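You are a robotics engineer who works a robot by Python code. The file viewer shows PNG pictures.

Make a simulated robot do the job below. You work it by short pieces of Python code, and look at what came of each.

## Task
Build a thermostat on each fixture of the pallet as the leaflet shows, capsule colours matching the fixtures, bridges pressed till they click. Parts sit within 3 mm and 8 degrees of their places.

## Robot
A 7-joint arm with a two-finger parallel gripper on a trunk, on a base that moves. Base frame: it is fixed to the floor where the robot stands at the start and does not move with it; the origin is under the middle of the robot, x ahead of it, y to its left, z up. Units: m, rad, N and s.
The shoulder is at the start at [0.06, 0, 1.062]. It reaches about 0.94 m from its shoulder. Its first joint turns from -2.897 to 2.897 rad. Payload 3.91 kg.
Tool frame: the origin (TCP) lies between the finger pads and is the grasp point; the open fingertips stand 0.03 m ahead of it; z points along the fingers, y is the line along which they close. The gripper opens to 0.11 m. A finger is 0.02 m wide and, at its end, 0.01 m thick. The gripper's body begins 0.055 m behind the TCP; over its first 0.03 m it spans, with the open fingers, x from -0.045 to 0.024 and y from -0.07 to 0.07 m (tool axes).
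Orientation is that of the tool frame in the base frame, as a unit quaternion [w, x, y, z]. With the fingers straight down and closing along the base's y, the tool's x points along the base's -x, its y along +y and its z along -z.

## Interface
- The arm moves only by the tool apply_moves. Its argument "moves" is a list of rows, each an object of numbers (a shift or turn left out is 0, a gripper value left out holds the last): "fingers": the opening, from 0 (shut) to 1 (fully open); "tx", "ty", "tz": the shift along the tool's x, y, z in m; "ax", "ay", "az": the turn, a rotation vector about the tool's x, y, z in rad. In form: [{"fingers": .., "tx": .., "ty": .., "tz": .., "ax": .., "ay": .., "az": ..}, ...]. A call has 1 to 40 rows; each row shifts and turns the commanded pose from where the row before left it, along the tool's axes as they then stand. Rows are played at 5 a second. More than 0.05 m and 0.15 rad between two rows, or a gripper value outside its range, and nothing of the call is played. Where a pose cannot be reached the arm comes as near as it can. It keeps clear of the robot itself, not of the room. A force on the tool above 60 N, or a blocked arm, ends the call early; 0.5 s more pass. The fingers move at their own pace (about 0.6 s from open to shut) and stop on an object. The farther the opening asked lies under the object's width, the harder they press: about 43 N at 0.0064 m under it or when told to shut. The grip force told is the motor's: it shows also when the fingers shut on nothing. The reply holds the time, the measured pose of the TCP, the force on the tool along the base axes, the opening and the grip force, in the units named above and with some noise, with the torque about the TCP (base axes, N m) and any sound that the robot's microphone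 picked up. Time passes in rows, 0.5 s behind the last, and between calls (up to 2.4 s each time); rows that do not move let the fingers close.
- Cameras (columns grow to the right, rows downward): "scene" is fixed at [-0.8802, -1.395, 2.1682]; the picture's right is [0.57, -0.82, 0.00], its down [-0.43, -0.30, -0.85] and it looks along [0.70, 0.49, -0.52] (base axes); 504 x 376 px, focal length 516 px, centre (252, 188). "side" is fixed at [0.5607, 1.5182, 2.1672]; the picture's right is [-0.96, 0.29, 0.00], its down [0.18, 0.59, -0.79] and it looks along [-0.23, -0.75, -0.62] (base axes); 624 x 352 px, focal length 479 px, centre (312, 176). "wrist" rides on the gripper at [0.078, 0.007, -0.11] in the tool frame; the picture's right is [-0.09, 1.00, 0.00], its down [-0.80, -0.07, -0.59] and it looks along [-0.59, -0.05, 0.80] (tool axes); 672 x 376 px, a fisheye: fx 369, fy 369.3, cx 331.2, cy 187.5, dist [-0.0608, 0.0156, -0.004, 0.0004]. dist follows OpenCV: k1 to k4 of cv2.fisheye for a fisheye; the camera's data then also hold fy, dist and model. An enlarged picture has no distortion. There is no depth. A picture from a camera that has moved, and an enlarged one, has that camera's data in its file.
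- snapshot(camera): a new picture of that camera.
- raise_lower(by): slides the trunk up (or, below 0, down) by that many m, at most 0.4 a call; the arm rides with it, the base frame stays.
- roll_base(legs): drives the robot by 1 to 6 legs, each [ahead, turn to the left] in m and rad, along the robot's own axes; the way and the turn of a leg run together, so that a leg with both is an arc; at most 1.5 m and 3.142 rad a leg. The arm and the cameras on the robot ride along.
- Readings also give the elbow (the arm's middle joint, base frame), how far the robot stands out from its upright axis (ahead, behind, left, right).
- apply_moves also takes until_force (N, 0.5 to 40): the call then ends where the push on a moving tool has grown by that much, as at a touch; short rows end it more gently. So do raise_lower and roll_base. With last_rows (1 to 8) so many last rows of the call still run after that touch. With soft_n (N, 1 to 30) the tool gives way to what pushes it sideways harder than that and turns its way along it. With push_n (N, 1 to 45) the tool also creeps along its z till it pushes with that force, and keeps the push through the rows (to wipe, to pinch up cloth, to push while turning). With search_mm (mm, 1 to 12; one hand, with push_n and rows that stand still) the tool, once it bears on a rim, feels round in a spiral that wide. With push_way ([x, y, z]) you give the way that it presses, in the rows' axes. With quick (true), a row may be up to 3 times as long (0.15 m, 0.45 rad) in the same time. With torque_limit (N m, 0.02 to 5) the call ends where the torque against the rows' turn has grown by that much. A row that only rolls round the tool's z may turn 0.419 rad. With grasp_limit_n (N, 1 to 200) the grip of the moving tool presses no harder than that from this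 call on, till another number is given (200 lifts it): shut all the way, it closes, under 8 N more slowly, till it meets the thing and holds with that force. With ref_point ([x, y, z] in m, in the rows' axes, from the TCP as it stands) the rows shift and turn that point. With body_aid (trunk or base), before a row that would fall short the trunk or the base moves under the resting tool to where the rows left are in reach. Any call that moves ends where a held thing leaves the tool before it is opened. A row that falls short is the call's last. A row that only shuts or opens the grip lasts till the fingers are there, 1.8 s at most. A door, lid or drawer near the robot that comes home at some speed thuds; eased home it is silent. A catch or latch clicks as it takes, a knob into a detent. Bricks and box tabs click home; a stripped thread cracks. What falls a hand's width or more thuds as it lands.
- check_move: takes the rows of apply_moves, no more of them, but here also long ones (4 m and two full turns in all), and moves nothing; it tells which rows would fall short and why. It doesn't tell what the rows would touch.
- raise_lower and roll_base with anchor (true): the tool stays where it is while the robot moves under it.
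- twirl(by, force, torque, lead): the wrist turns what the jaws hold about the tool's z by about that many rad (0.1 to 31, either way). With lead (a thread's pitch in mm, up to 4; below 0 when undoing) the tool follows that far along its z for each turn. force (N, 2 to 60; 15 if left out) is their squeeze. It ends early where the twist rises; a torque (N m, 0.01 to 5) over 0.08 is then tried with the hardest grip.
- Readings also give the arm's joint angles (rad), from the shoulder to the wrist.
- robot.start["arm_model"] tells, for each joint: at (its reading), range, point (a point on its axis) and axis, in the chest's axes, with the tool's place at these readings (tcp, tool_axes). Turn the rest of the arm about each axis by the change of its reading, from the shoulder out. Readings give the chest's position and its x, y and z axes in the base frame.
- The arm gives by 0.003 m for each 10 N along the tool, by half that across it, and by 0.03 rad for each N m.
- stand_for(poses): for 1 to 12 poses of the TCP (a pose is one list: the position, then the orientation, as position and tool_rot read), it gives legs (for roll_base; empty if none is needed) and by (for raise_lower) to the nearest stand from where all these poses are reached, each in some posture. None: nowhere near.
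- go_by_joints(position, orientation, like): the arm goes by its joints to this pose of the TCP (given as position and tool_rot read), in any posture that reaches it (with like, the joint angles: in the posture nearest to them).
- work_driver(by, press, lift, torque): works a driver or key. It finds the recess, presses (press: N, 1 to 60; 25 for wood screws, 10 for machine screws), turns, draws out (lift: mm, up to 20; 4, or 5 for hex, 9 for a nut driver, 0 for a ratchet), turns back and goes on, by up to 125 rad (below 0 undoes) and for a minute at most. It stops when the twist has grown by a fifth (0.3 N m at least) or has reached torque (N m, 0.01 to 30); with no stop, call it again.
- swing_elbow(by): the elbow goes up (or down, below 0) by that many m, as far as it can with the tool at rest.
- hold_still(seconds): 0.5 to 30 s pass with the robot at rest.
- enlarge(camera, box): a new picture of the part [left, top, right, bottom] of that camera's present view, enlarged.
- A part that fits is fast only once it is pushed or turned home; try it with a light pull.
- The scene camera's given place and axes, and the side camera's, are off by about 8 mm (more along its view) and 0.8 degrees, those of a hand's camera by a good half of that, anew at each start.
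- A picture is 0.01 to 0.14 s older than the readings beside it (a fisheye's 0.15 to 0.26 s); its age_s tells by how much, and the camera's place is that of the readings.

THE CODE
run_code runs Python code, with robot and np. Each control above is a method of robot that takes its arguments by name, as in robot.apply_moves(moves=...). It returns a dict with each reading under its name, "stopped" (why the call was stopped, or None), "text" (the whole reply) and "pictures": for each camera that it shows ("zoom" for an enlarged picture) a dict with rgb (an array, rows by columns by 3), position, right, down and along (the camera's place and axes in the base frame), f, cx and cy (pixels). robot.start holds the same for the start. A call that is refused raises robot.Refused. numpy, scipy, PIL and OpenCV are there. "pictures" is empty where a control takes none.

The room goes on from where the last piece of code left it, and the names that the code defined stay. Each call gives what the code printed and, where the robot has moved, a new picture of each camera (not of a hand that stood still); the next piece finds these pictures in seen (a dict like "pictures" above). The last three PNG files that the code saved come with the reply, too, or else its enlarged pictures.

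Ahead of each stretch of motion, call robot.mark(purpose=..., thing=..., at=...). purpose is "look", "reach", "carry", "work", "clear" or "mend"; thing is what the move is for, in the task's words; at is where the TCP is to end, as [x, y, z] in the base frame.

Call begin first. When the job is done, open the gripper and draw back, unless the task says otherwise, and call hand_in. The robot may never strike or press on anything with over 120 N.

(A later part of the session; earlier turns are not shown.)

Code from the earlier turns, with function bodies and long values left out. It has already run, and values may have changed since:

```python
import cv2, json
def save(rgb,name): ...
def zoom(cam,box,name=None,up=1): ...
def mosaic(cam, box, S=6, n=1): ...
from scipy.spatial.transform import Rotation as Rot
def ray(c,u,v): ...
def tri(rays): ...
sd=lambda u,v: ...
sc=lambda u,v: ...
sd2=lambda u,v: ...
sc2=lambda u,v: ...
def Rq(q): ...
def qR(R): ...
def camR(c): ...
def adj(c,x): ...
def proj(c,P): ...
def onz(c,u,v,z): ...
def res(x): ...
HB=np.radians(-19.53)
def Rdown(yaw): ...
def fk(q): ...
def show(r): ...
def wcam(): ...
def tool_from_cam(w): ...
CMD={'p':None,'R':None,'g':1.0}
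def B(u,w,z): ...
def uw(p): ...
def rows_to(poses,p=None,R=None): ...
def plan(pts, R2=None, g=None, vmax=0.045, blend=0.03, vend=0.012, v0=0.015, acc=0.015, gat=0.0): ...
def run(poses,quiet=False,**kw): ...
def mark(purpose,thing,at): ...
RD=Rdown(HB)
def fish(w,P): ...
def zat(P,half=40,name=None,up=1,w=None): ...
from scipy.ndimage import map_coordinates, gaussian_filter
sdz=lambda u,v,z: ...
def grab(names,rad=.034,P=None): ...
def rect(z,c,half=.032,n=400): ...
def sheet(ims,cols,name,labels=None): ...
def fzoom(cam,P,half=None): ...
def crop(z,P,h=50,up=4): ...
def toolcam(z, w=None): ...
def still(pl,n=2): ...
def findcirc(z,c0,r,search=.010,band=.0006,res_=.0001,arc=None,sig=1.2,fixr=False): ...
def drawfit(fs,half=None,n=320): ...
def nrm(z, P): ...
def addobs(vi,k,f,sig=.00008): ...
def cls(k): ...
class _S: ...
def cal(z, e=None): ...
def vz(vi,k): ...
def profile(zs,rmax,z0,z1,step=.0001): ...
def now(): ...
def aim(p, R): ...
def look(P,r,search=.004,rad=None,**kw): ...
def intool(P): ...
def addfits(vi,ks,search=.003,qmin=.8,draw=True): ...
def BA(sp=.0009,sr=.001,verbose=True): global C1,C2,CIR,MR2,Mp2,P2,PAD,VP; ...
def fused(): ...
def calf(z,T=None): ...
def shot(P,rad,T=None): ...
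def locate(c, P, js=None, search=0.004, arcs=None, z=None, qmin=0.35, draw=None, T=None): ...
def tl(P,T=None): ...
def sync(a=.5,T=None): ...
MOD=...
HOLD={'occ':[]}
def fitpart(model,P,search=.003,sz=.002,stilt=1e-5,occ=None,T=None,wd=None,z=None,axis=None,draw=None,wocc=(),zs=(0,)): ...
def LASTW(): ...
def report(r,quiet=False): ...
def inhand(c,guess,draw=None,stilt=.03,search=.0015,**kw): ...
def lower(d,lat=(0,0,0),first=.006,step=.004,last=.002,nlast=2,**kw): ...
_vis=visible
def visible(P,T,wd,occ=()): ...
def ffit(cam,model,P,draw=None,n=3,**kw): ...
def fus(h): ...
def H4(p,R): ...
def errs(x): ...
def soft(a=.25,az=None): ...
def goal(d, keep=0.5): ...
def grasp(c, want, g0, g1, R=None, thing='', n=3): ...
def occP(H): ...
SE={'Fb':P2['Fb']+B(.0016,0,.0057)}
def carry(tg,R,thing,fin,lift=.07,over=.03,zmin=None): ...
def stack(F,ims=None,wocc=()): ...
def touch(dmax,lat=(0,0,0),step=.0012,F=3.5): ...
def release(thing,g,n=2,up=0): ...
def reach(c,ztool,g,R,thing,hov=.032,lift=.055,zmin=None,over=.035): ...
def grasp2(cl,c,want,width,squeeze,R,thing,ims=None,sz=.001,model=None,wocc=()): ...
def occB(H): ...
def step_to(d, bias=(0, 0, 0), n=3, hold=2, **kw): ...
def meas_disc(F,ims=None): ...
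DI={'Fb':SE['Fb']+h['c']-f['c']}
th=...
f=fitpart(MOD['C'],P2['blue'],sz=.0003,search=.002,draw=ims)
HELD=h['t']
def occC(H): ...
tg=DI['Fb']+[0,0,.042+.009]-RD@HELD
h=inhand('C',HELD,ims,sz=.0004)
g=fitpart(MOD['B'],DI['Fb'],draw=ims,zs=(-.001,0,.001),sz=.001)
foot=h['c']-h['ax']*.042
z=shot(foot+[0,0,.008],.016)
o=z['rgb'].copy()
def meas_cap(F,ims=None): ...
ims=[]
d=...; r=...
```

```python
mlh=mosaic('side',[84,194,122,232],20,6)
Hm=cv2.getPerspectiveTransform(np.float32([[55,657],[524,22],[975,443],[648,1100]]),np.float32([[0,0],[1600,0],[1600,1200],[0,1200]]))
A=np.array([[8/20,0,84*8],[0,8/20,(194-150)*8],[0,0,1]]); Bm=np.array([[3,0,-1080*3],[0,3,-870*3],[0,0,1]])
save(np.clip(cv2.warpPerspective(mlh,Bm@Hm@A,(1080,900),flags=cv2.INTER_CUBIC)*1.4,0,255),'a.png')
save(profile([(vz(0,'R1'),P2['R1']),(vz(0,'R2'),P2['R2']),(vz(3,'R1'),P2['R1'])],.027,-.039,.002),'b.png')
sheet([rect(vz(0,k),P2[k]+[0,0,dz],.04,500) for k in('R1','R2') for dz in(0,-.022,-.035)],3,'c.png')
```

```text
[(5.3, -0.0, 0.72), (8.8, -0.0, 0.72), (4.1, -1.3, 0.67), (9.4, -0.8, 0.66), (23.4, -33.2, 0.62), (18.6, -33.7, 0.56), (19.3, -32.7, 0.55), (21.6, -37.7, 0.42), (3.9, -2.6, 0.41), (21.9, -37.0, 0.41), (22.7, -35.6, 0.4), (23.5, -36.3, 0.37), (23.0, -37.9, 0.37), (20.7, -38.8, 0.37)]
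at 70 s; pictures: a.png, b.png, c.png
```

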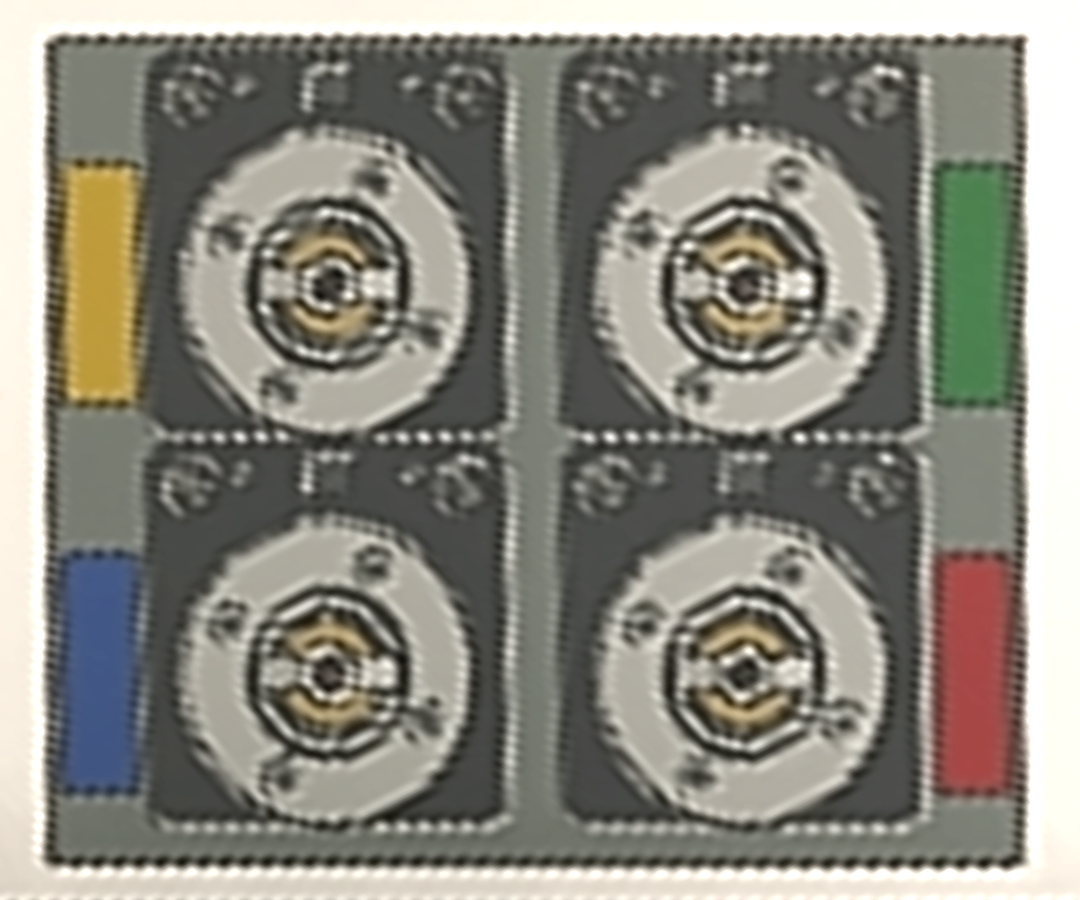

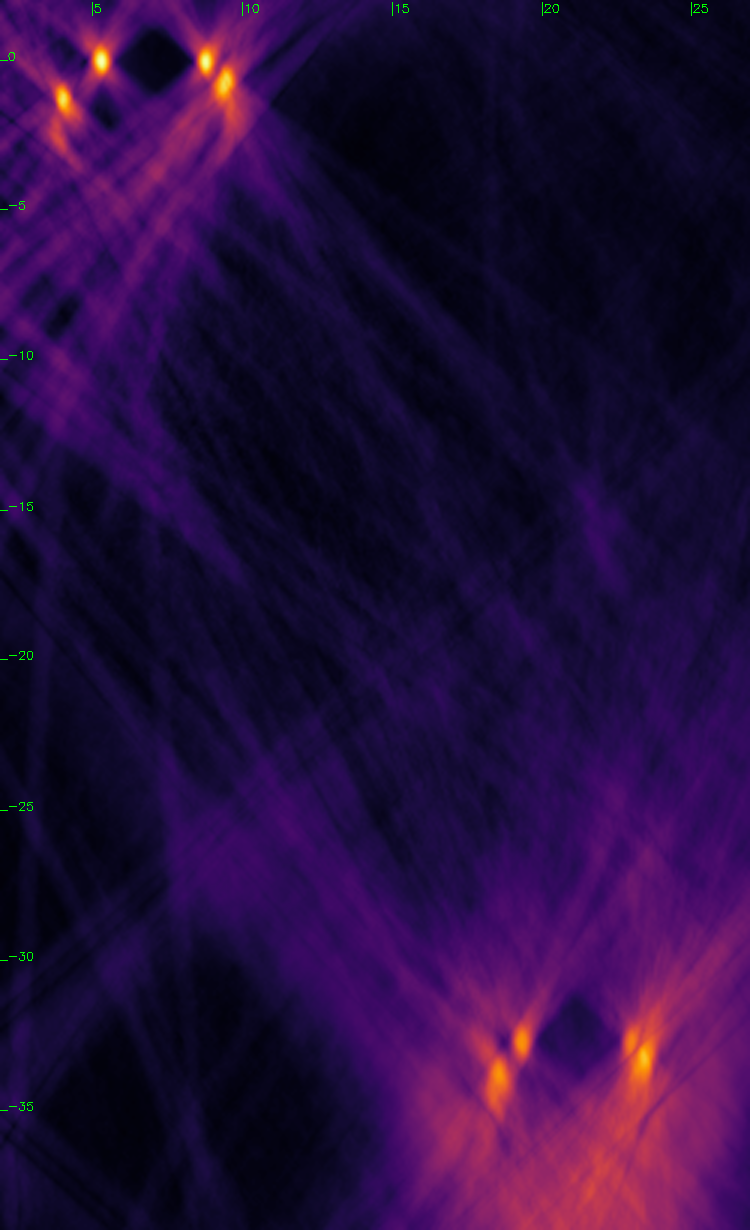

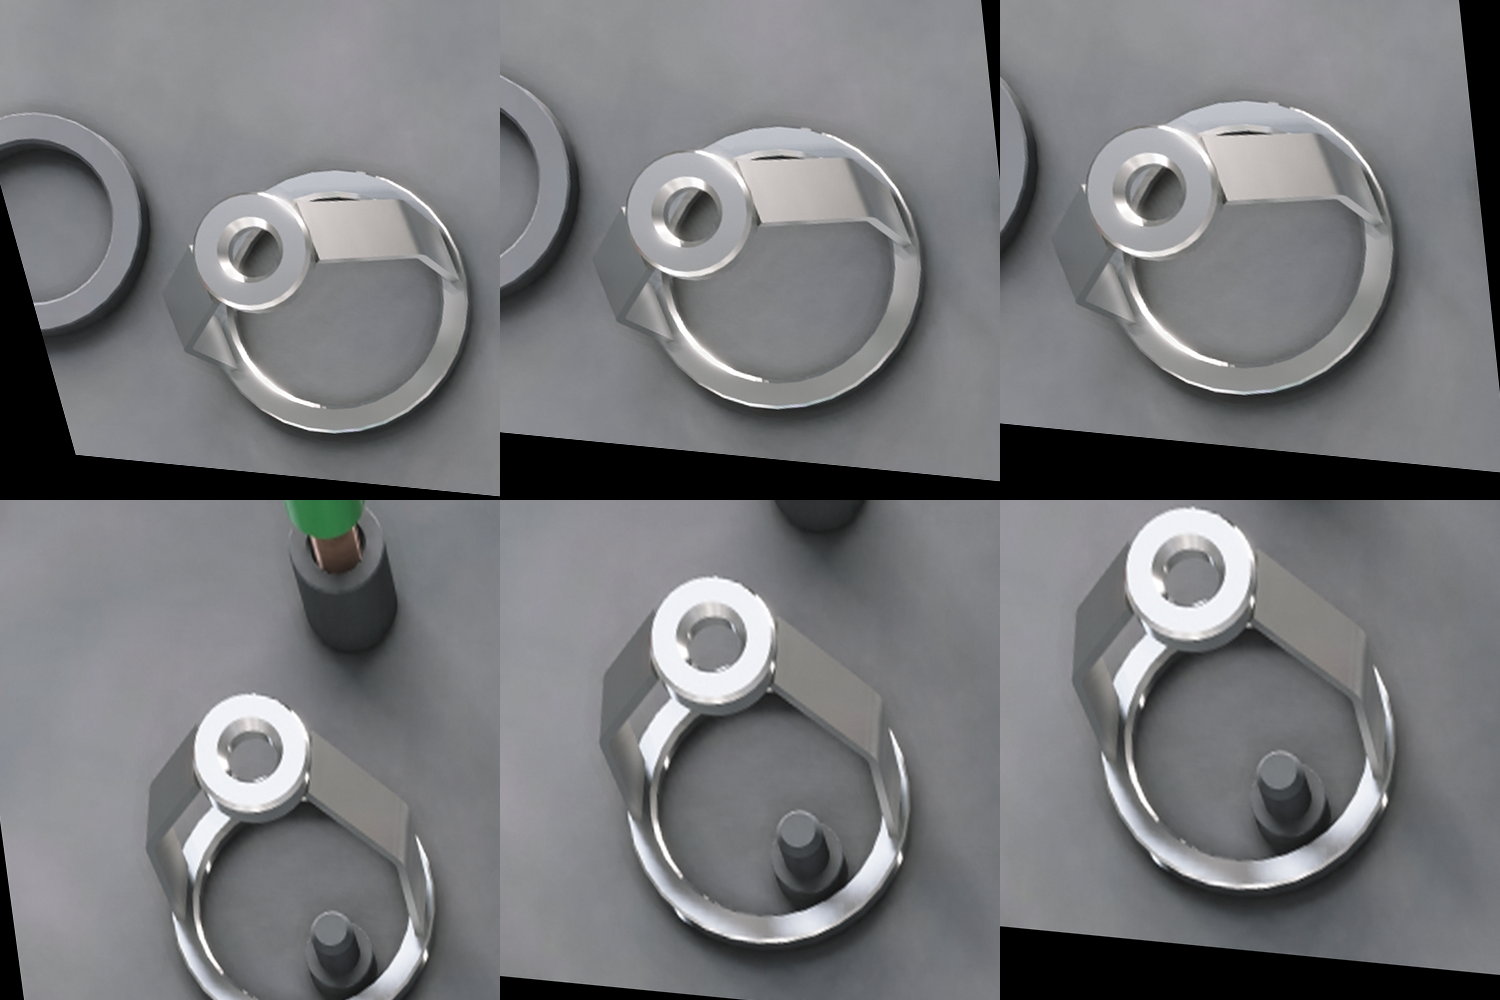

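```python
MOD['R']=[(.00528,0,''),(.0041,-.0013,'in'),(.0088,0,''),(.0094,-.0007,''),(.0193,-.0327,'open'),(.023,-.0327,'open'),(.0234,-.0332,'open')]
r=release('blue capsule',.024)
def stack_all(F,ims=None,cap=True):
    wo=[(DI[F],-.018,-.007,.0098),(DI[F],-.007,-.0036,.0156)]; wc=[(DI[F],0,.0095,.0069),(DI[F],.009,.0225,.003)]
    f,f2=stack(F,None,wocc=wo+wc); g=fitpart(MOD['B'],DI[F]+f['c']-SE[F],zs=(-.001,0,.001),sz=.001,wocc=wc,draw=ims)
    c=fitpart(MOD['C'][:5],g['c']+[0,0,.0225],sz=.002,stilt=.03,draw=ims)
    print('disc-seat',np.round(uw(g['c']-f['c'])*1e3,2),g['q'],'tip-seat',np.round(uw(c['c']-f['c'])*1e3,2),'tilt',np.round(np.degrees(uw(c['ax'])[:2]),1),c['q']); return f,g,c
f,g,c=stack_all('Fb'); TIP={'Fb':c['c']-f['c']}
soft(.25,.1); YAW={'R1':21.3,'R2':-3.2}
RY=lambda d:Rdown(HB+np.radians(d))
r=reach(P2['R1'],-.0005,.060,RY(YAW['R1']),'bridge for the blue fixture',hov=.045,lift=.055,zmin=1.0)
def legyaw(z,c,y0,span=12,draw=None):
    im=np.sqrt(z['rgb'].astype(np.float32).mean(2)+8); gx=gaussian_filter(im,1,order=(0,1)); gy=gaussian_filter(im,1,order=(1,0))
    t=np.linspace(.1,.9,20)[:,None]; segs=[]
    for s_ in(-1,1):
        for b in(-1,1): segs+=[((b*.005,s_*.0105,-.0030),(b*.005,s_*.022,-.016))]
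        segs+=[((.005,s_*.022,-.016),(.005,s_*.022,-.032)),((-.005,s_*.022,-.016),(-.005,s_*.022,-.032))]
    best=[]
    for y in np.arange(y0-span,y0+span,.25):
        Rz=Rot.from_euler('z',HB+np.radians(y)).as_matrix(); sc_=[];pts=[]
        for a,b in segs:
            uv=proj(z,c+(np.array(a)*(1-t)+np.array(b)*t)@Rz.T)-.5; d=uv[-1]-uv[0]; d/=np.linalg.norm(d); pts.append(uv)
            A_,B_=map_coordinates(gx,[uv[:,1],uv[:,0]],order=1),map_coordinates(gy,[uv[:,1],uv[:,0]],order=1)
            g=np.maximum(np.abs(A_*d[1]-B_*d[0])-2*np.abs(A_*d[0]+B_*d[1]),0); sc_.append((g/(g+.08)).mean())
        best.append((np.mean(sc_),y,pts))
    sc_=gaussian_filter(np.array([b[0] for b in best]),2); s_,y,pts=best[sc_.argmax()]
    if draw is not None:
        o=z['rgb'].copy()
        for a in np.concatenate(pts): cv2.circle(o,(int(a[0]+.5),int(a[1]+.5)),1,(255,0,0),-1)
        draw.append(o)
    return y,round(s_,2)
ims=[]; f=fitpart(MOD['R'],P2['R1'],sz=.001,draw=ims); print(uw(f['c']),f['q'],legyaw(f['z'],f['c'],21,draw=ims)); sheet(ims,2,'a.png')
```

```text
seat [0.6268 0.2879 0.9234] 0.91 162 seat-fixture [-0.79  0.29  4.8 ] 0.94
disc-seat [-0.08 -0.23 18.05] 0.86 tip-seat [-0.43 -0.25 39.53] tilt [-0.1  0.1] 0.92
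t 74.6 at [ 0.657  -0.1081  0.9471] err mm [-1.2  0.7 -0.1] mrad [ 2.3 -0.2 -1.2] F [-0.2  0.   0.4] w 0.0602 gf 0.1 q [-0.239, 0.449, 0.017, 2.288, -0.012, 0.405, -0.141] trunk 0.032  ['mean force: [-0.06, 0.03, -0.04]']
[ 0.6585 -0.1084  0.9031] 0.76 (22.25, 0.34)
at 75 s; pictures: scene, wrist, side, a.png
```

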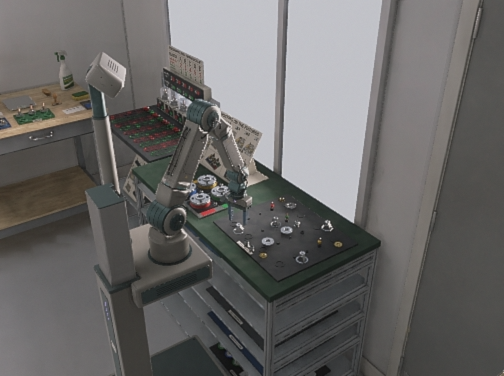

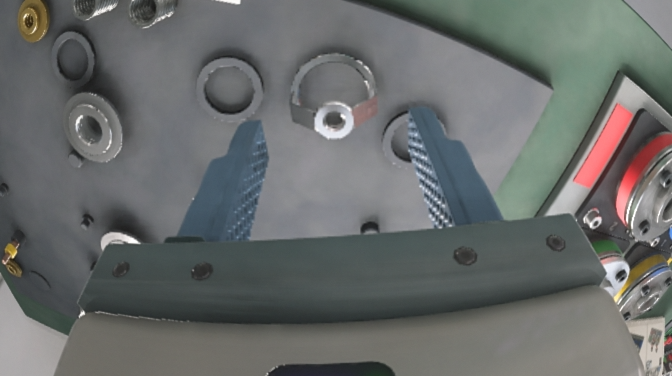

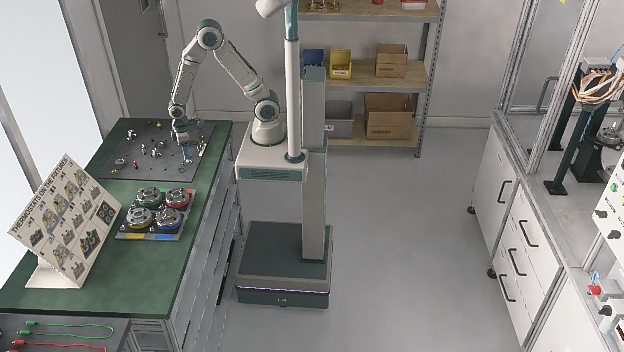

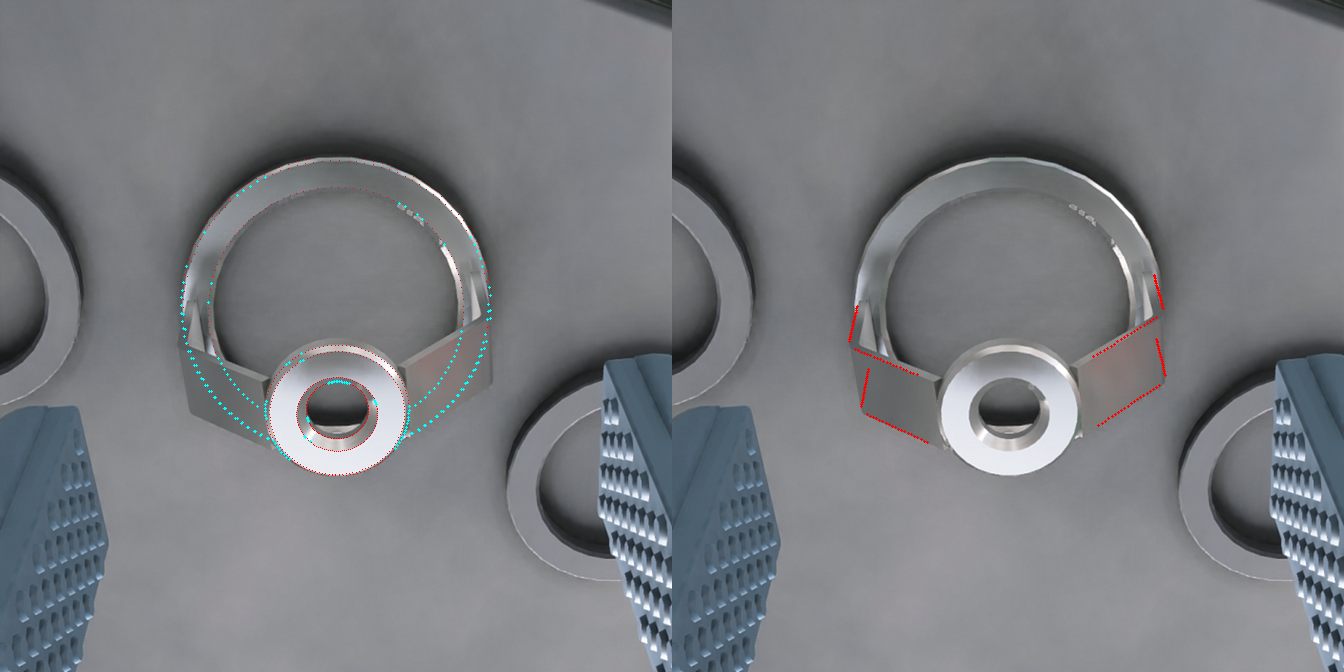

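```python
ims=[]; g=grasp2('R',f['c'],np.array([0,0,-.0003]),.044,.009,RY(21.7),'bridge for the blue fixture',ims)
h=inhand('R',g,ims); HELD=h['t']; print(legyaw(h['z'],h['c'],21,draw=ims)); sheet(ims[1:],2,'a.png')
```

```text
t 75.9 at [ 0.6587 -0.1083  0.9031] err mm [-0.3  0.3  0.3] mrad [2.2 1.3 1. ] F [-0.4 -0.   0.9] w 0.0602 gf 0.0 q [-0.239, 0.569, 0.016, 2.281, -0.019, 0.293, -0.145] trunk 0.032  ['mean force: [-0.04, -0.4, -0.13]']
before closing [ 0.13 -0.31 -0.13] 0.74
t 77.3 at [ 0.6585 -0.1091  0.9028] err mm [-0.5 -0.2 -0.1] mrad [2.5 4.1 0.4] F [-0.3  0.3 -0.1] w 0.0431 gf 34.9 q [-0.237, 0.571, 0.016, 2.279, -0.019, 0.295, -0.147] trunk 0.032  ['mean force: [0.08, 0.12, 0.04]']
in hand [ 1.03  0.09 -0.44] tilt deg [0.3 0.2] 0.78 720
(22.0, 0.4)
at 77 s; pictures: scene, wrist, side, a.png
```

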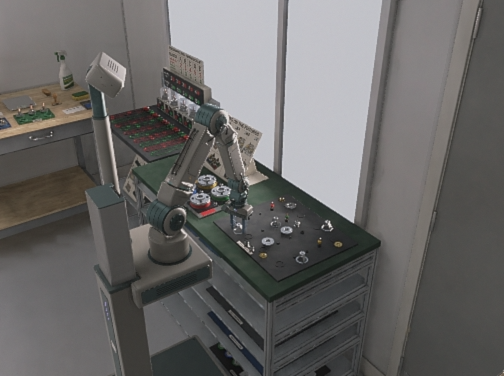

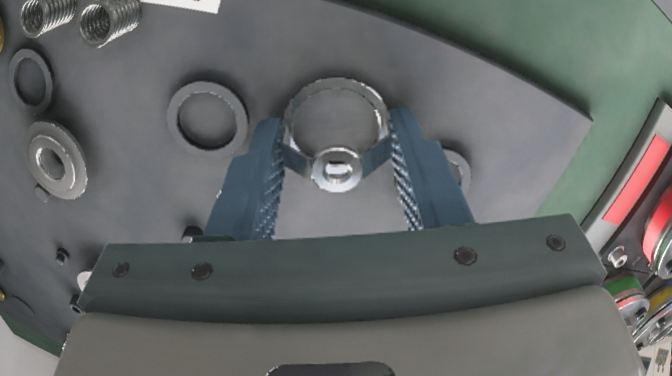

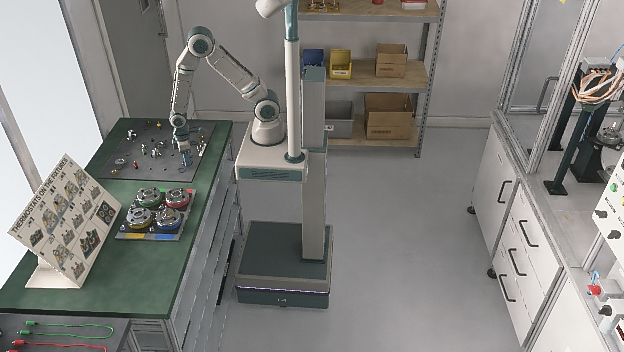

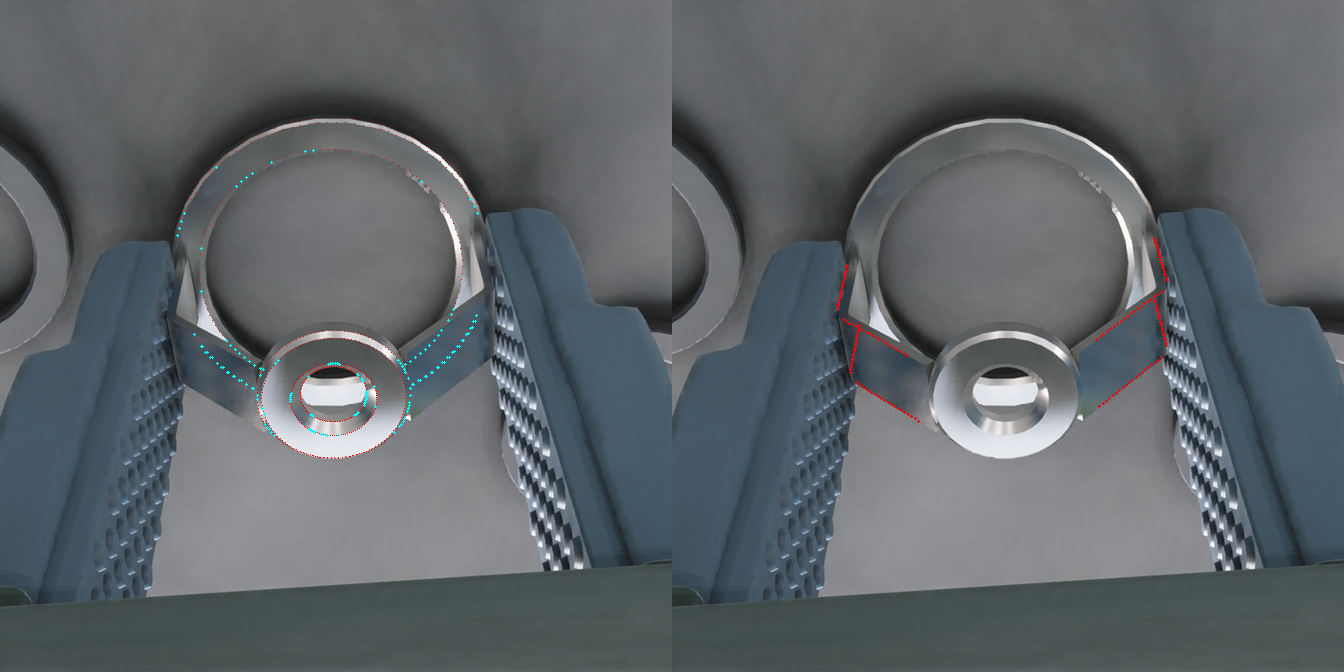

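```python
def occR(H): return [(H[0],H[1],H[2],H[2]+.004,.0095)]
_vis0=_vis
RING=[None]
def _vis(P,T,wd,occ=()):
    ok=_vis0(P,T,wd,occ)
    if RING[0] is not None and len(occ):
        H=RING[0]; p,R=T; Q=(P-p)@R
        for dz in np.arange(.002,.0372,.001):
            zt=H[2]+dz; t=(zt-Mp2[2])/(Q[:,2]-Mp2[2]); X=Mp2+(Q-Mp2)*t[:,None]-H; front=Q[:,2]>zt+.0005; rr=np.hypot(X[:,0],X[:,1])
            if dz>.032: ok&=~(front&(rr>.018)&(rr<.024))
            yl=min(.022,.0095+dz*.0125/.016); ok&=~(front&(np.abs(X[:,0])<.0058)&(np.abs(np.abs(X[:,1])-yl+.001)<.0022))
    return ok
HOLD['occ']=occR(HELD); RING[0]=HELD; soft()
tg=SE['Fb']+[0,0,.040+.006+.0365]-RD@HELD
r=carry(tg,RD,'bridge for the blue fixture',tg-[0,0,.049],lift=.08,over=.025)
def meas_br(F,ims=None,tip=True):
    h=inhand('R',HELD,ims)
    wo=[(SE[F],0,.011,.0098),(SE[F],.011,.0144,.0156),(SE[F],.018,.0275,.0069)]
    f=fitpart(MOD['S'],SE[F],draw=ims,zs=(-.001,0,.001),wocc=wo,sz=.001); foot=h['c']-h['ax']*.0365
    print('ring-seat',np.round(uw(foot-f['c'])*1e3,2),f['q'],f['n'],'top-seat',np.round(uw(h['c']-f['c'])*1e3,2))
    c=None
    if tip:
        c=fitpart(MOD['C'][:5],f['c']+TIP[F],sz=.0003,search=.0015,draw=ims); print('top-tip',np.round(uw(h['c']-c['c'])*1e3,2),'tip-seat',np.round(uw(c['c']-f['c'])*1e3,2),c['q'],c['n'])
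    return h,f,c,foot
ims=[]; h,f,c,foot=meas_br('Fb',ims); print('yaw',legyaw(h['z'],h['c'],0)); sheet(ims,3,'a.png')
```

```text
t 81.0 at [0.6289 0.2879 1.0038] err mm [ 0.7  0.1 -0.8] mrad [ 2.2 -2.1 -1.2] F [ 0.2  0.4 -0.6] w 0.0431 gf 34.5 q [-0.977, 0.726, 0.028, 1.497, -0.024, 0.915, 0.977] trunk 0.032  ['mean force: [0.07, 0.17, 0.11]']
in hand [ 1.05  0.08 -0.51] tilt deg [0.3 0.2] 0.8 718
ring-seat [ 0.73 -0.25 44.79] 0.86 212 top-seat [ 0.45 -0.23 81.29]
top-tip [ 0.82  0.03 42.1 ] tip-seat [-0.38 -0.26 39.19] 0.91 454
yaw (0.5, 0.35)
at 81 s; pictures: scene, wrist, side
```

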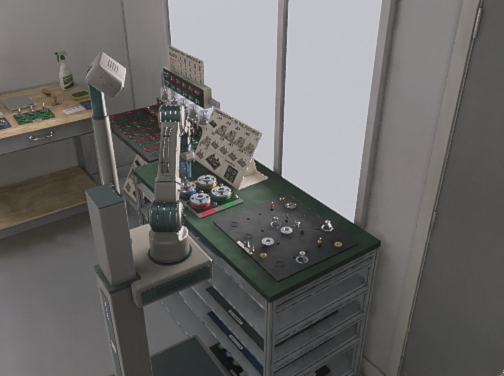

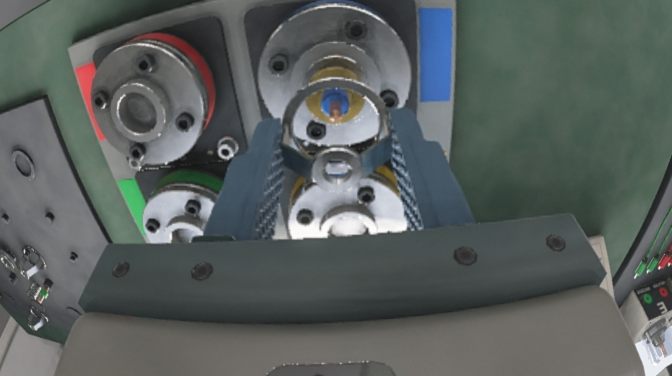

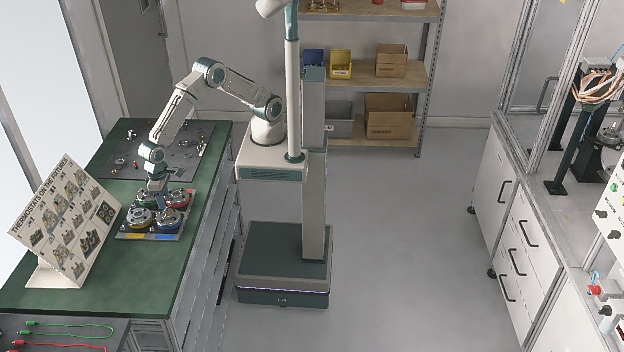

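```python
soft(); d=(c['c']-h['c'])*.5+(f['c']-foot)*.5; d[2]=c['c'][2]-h['c'][2]+.007
r=step_to(d,B(-.0002,0,0),until_force=4,n=7)
ims=[]; h,f,c,foot=meas_br('Fb',ims,tip=False); ims.append(crop(fzoom('side',foot),foot+[0,0,.01],56,6)); sheet(ims,2,'a.png')
```

```text
t 83.2 at [0.6271 0.2874 0.9691] err mm [-0.3 -0.5 -0.3] mrad [ 1.2 -1.3 -0.9] F [1.1 0.4 0.1] w 0.0431 gf 34.9 q [-0.979, 0.775, 0.026, 1.52, -0.026, 0.845, 0.981] trunk 0.032  ['mean force: [0.07, -0.23, 0.26]']
in hand [ 1.12  0.08 -0.61] tilt deg [0.4 0.2] 0.81 718
ring-seat [-0.8 -0.8 10.1] 0.94 79 top-seat [-1.12 -0.76 46.6 ]
at 83 s; pictures: scene, wrist, side, a.png
```

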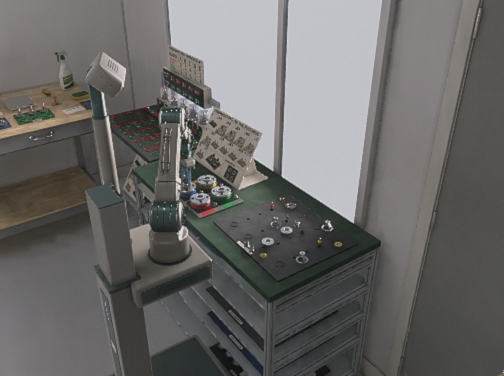

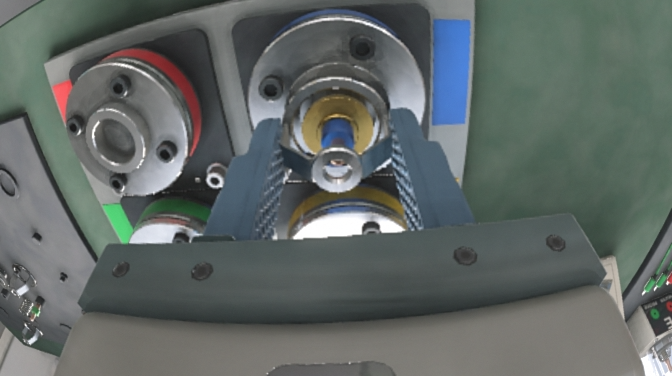

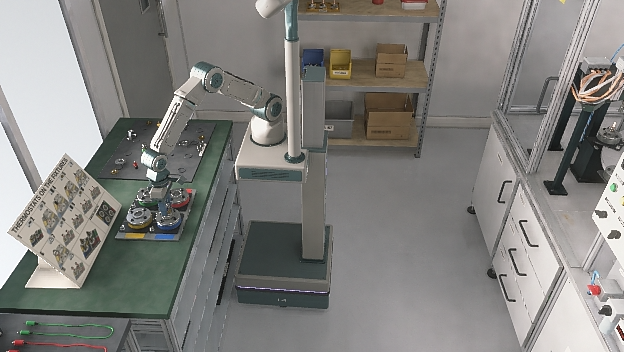

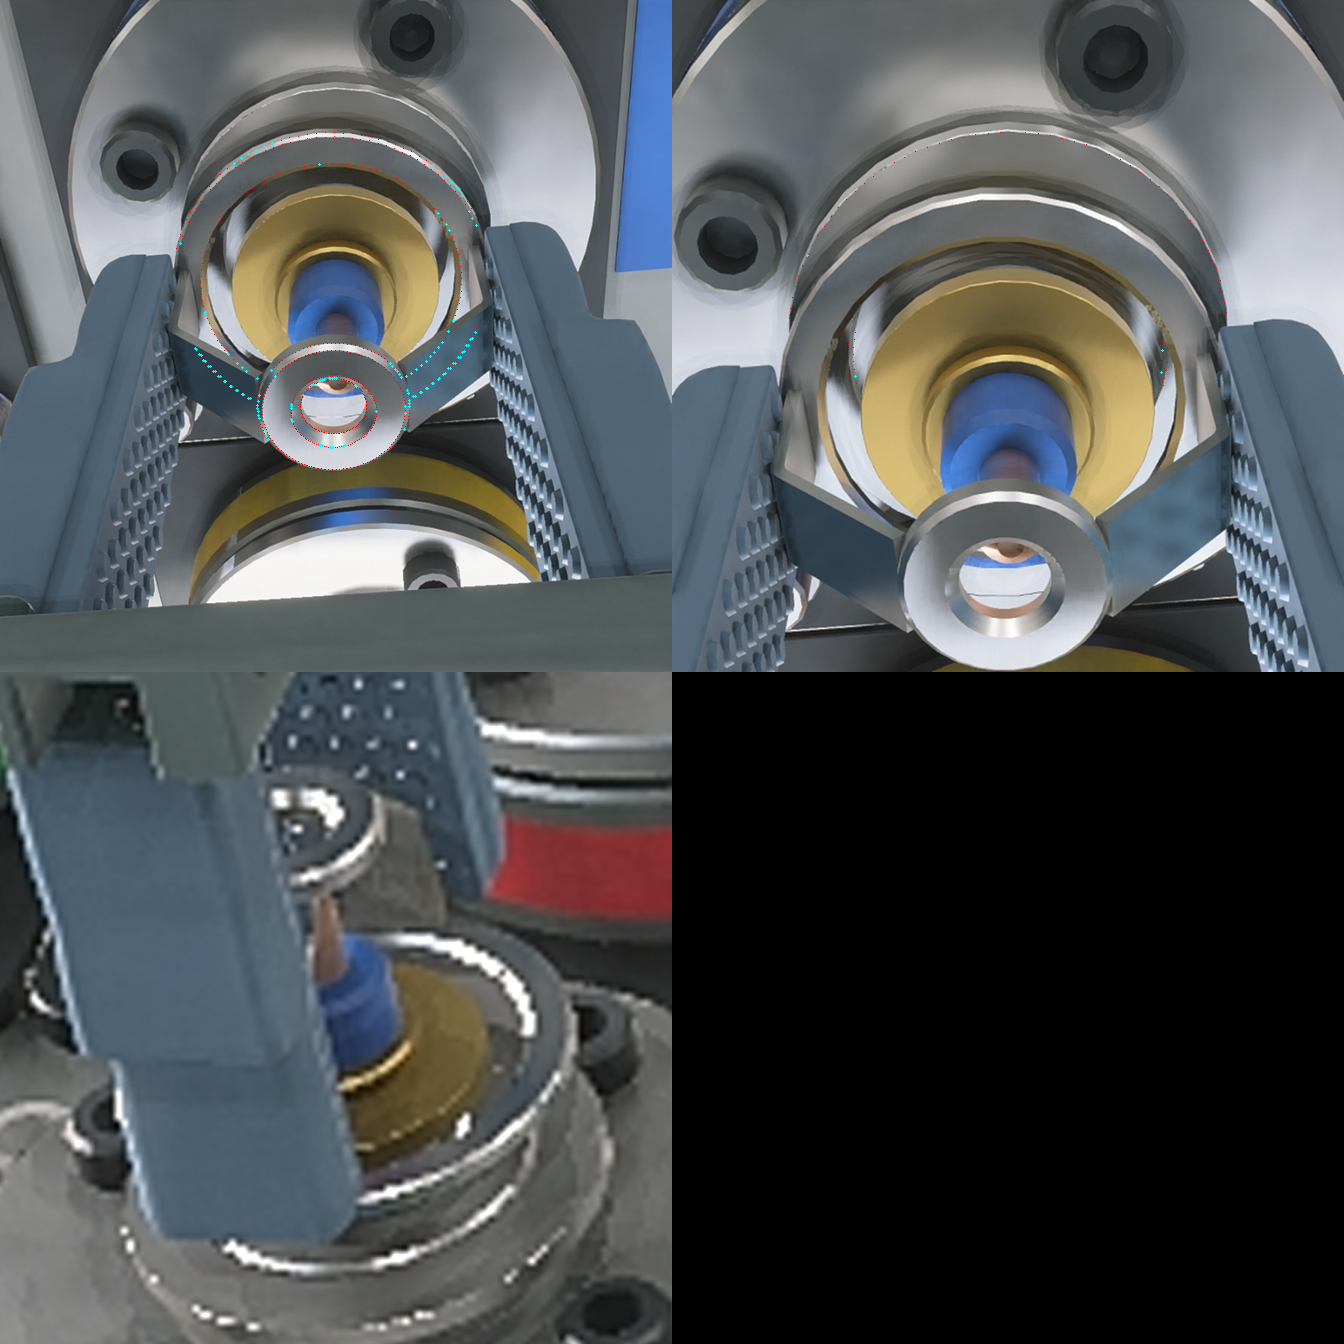

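```python
d=f['c']-foot; p0=CMD['p']+np.r_[d[:2]*.85,0]; R=CMD['R']
r=run([(p0-[0,0,a],R,None) for a in(.002,.005,.0075,.0095,.011,.0122,.0134,.0146)],until_force=5)
if r['stopped']: CMD['p'][2]=fused()[0][2]-.001
ims=[]; h,f,c,foot=meas_br('Fb',ims,tip=False); sheet(ims,2,'a.png')
```

```text
t 85.6 at [0.6283 0.2889 0.9568] err mm [0.3 0.3 2. ] mrad [ 0.4 -1.6 -0.1] F [-0.2 -0.4 -1.4] w 0.0431 gf 35.1 q [-0.981, 0.799, 0.026, 1.513, -0.026, 0.827, 0.981] trunk 0.032 stopped in row 8: the force on the tool changed by as much as was asked; the commanded pose now lies on the row's line, as far along as the tool got ['heard: snap', "stopped in row 8: the force on the tool changed by as much as was asked; the commanded pose now lies on the row's line, as far along as the tool got"]
in hand [ 1.15  0.11 -0.75] tilt deg [0.4 0.2] 0.79 718
ring-seat [-0.64 -0.01 -1.65] 0.88 99 top-seat [-0.97  0.09 34.85]
at 86 s; pictures: scene, wrist, side, a.png
```

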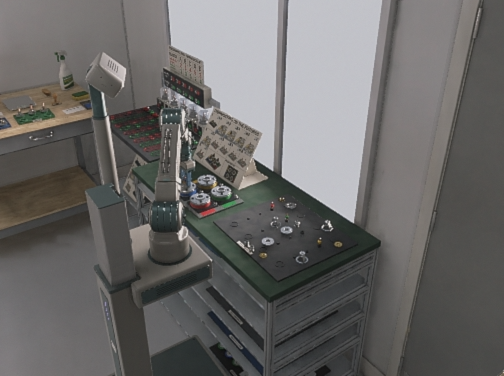

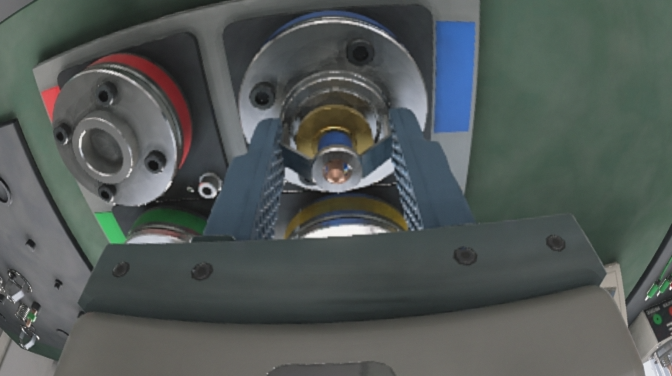

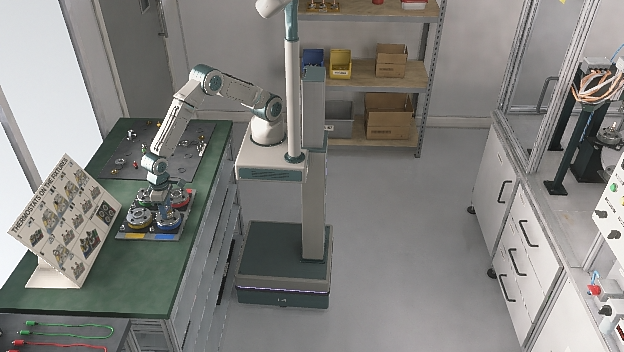

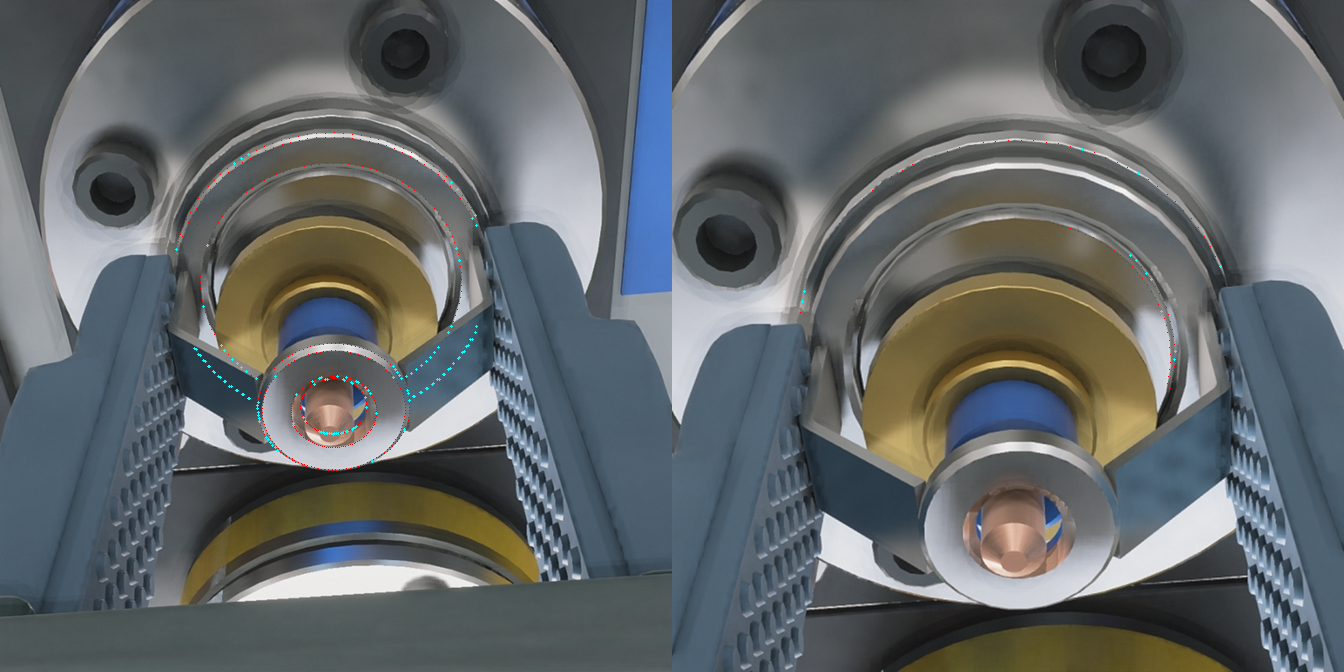

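```python
mark('work','bridge on the blue fixture: light pull to check the click',CMD['p']+[0,0,.002])
p0=CMD['p'].copy(); R=CMD['R']; s0=f['c'].copy()
r=run([(p0+[0,0,a],R,None) for a in(.001,.002,.003,.003,.003)],until_force=6)
ims=[]; h,f,c,foot=meas_br('Fb',ims,tip=False)
f2=fitpart(MOD['F'][4:],P2['Fb'],sz=.001,wocc=[(f['c'],-.006,0,.025)]); print('bridge-fixture',uw(h['c']-f2['c'])*1e3)
sheet(ims,2,'a.png')
```

```text
t 86.7 at [0.6293 0.289  0.9596] err mm [1.3 0.4 0.8] mrad [ 1.2 -1.6 -0.1] F [-0.2 -0.2 -1.9] w 0.0431 gf 35.1 q [-0.979, 0.796, 0.026, 1.51, -0.026, 0.834, 0.979] trunk 0.032  ['mean force: [0.78, 0.16, -1.33]']
in hand [ 1.22  0.11 -0.85] tilt deg [0.4 0.2] 0.79 718
ring-seat [-0.44  0.02  0.83] 0.81 80 top-seat [-0.8   0.09 37.33]
bridge-fixture [-0.0164  1.4228 43.0247]
at 87 s; pictures: scene, wrist, side, a.png
```

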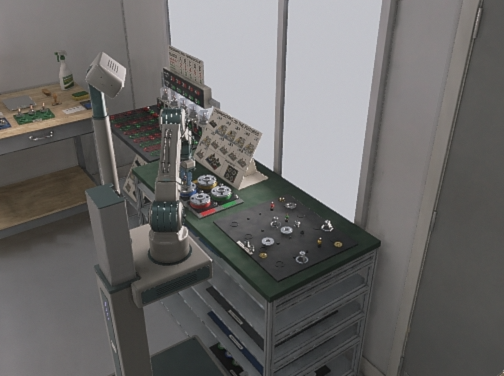

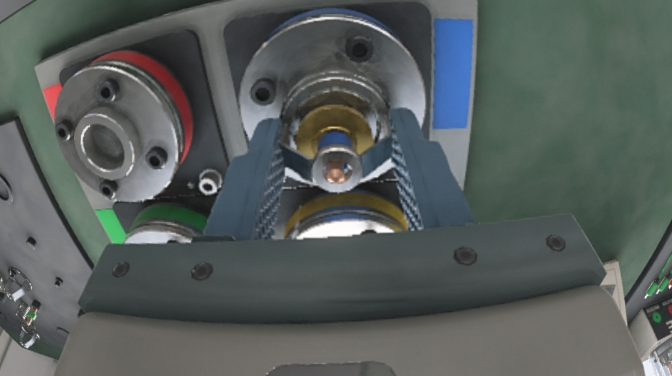

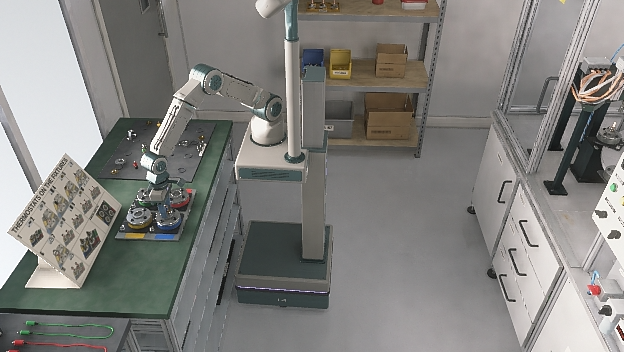

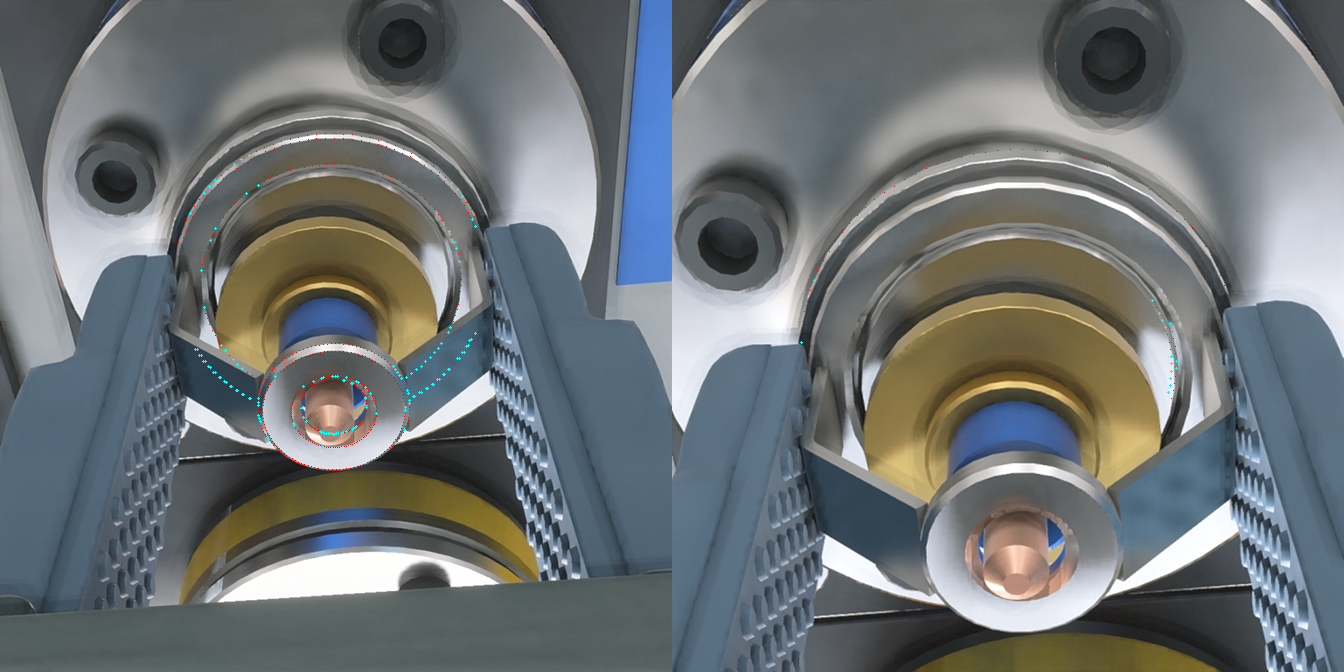

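```python
mark('work','blue thermostat: press home again',CMD['p']-[0,0,.003])
r=touch(.005,B(-.0003,-.0013,0),step=.0013,F=6)
def final_check(F,ims=None):
    RING[0]=None
    f2=fitpart(MOD['F'][4:],P2[F],sz=.001,occ=[],wocc=[(P2[F],0,.006,.026)]); b=fitpart(MOD['R'],f2['c']+[0,0,.04],occ=[],stilt=.03,zs=(-.001,0,.001),draw=ims)
    c=fitpart(MOD['C'][:2],b['c']+[0,0,.005],occ=[],sz=.001,search=.0015)
    print(F,'bridge top-fixture',np.round(uw(b['c']-f2['c'])*1e3,2),'tilt',np.round(np.degrees(uw(b['ax'])[:2]),1),b['q'],'yaw',legyaw(b['z'],b['c'],0),'tip-bridge',np.round(uw(c['c']-b['c'])*1e3,2))
r=release('bridge on the blue fixture',.058)
ims=[]; final_check('Fb',ims); sheet(ims,1,'a.png')
```

```text
t 87.8 at [0.6284 0.2884 0.9569] err mm [0.7 1.  3.1] mrad [ 1.5 -1.   0.9] F [0.5 0.1 0.2] w 0.0431 gf 34.6 q [-0.979, 0.799, 0.026, 1.515, -0.026, 0.826, 0.979] trunk 0.032  []
Fb bridge top-fixture [-0.88  0.3  39.73] tilt [-0.4  0. ] 0.76 yaw (0.25, 0.59) tip-bridge [-0.35 -0.56  4.93]
at 89 s; pictures: scene, wrist, side, a.png
```

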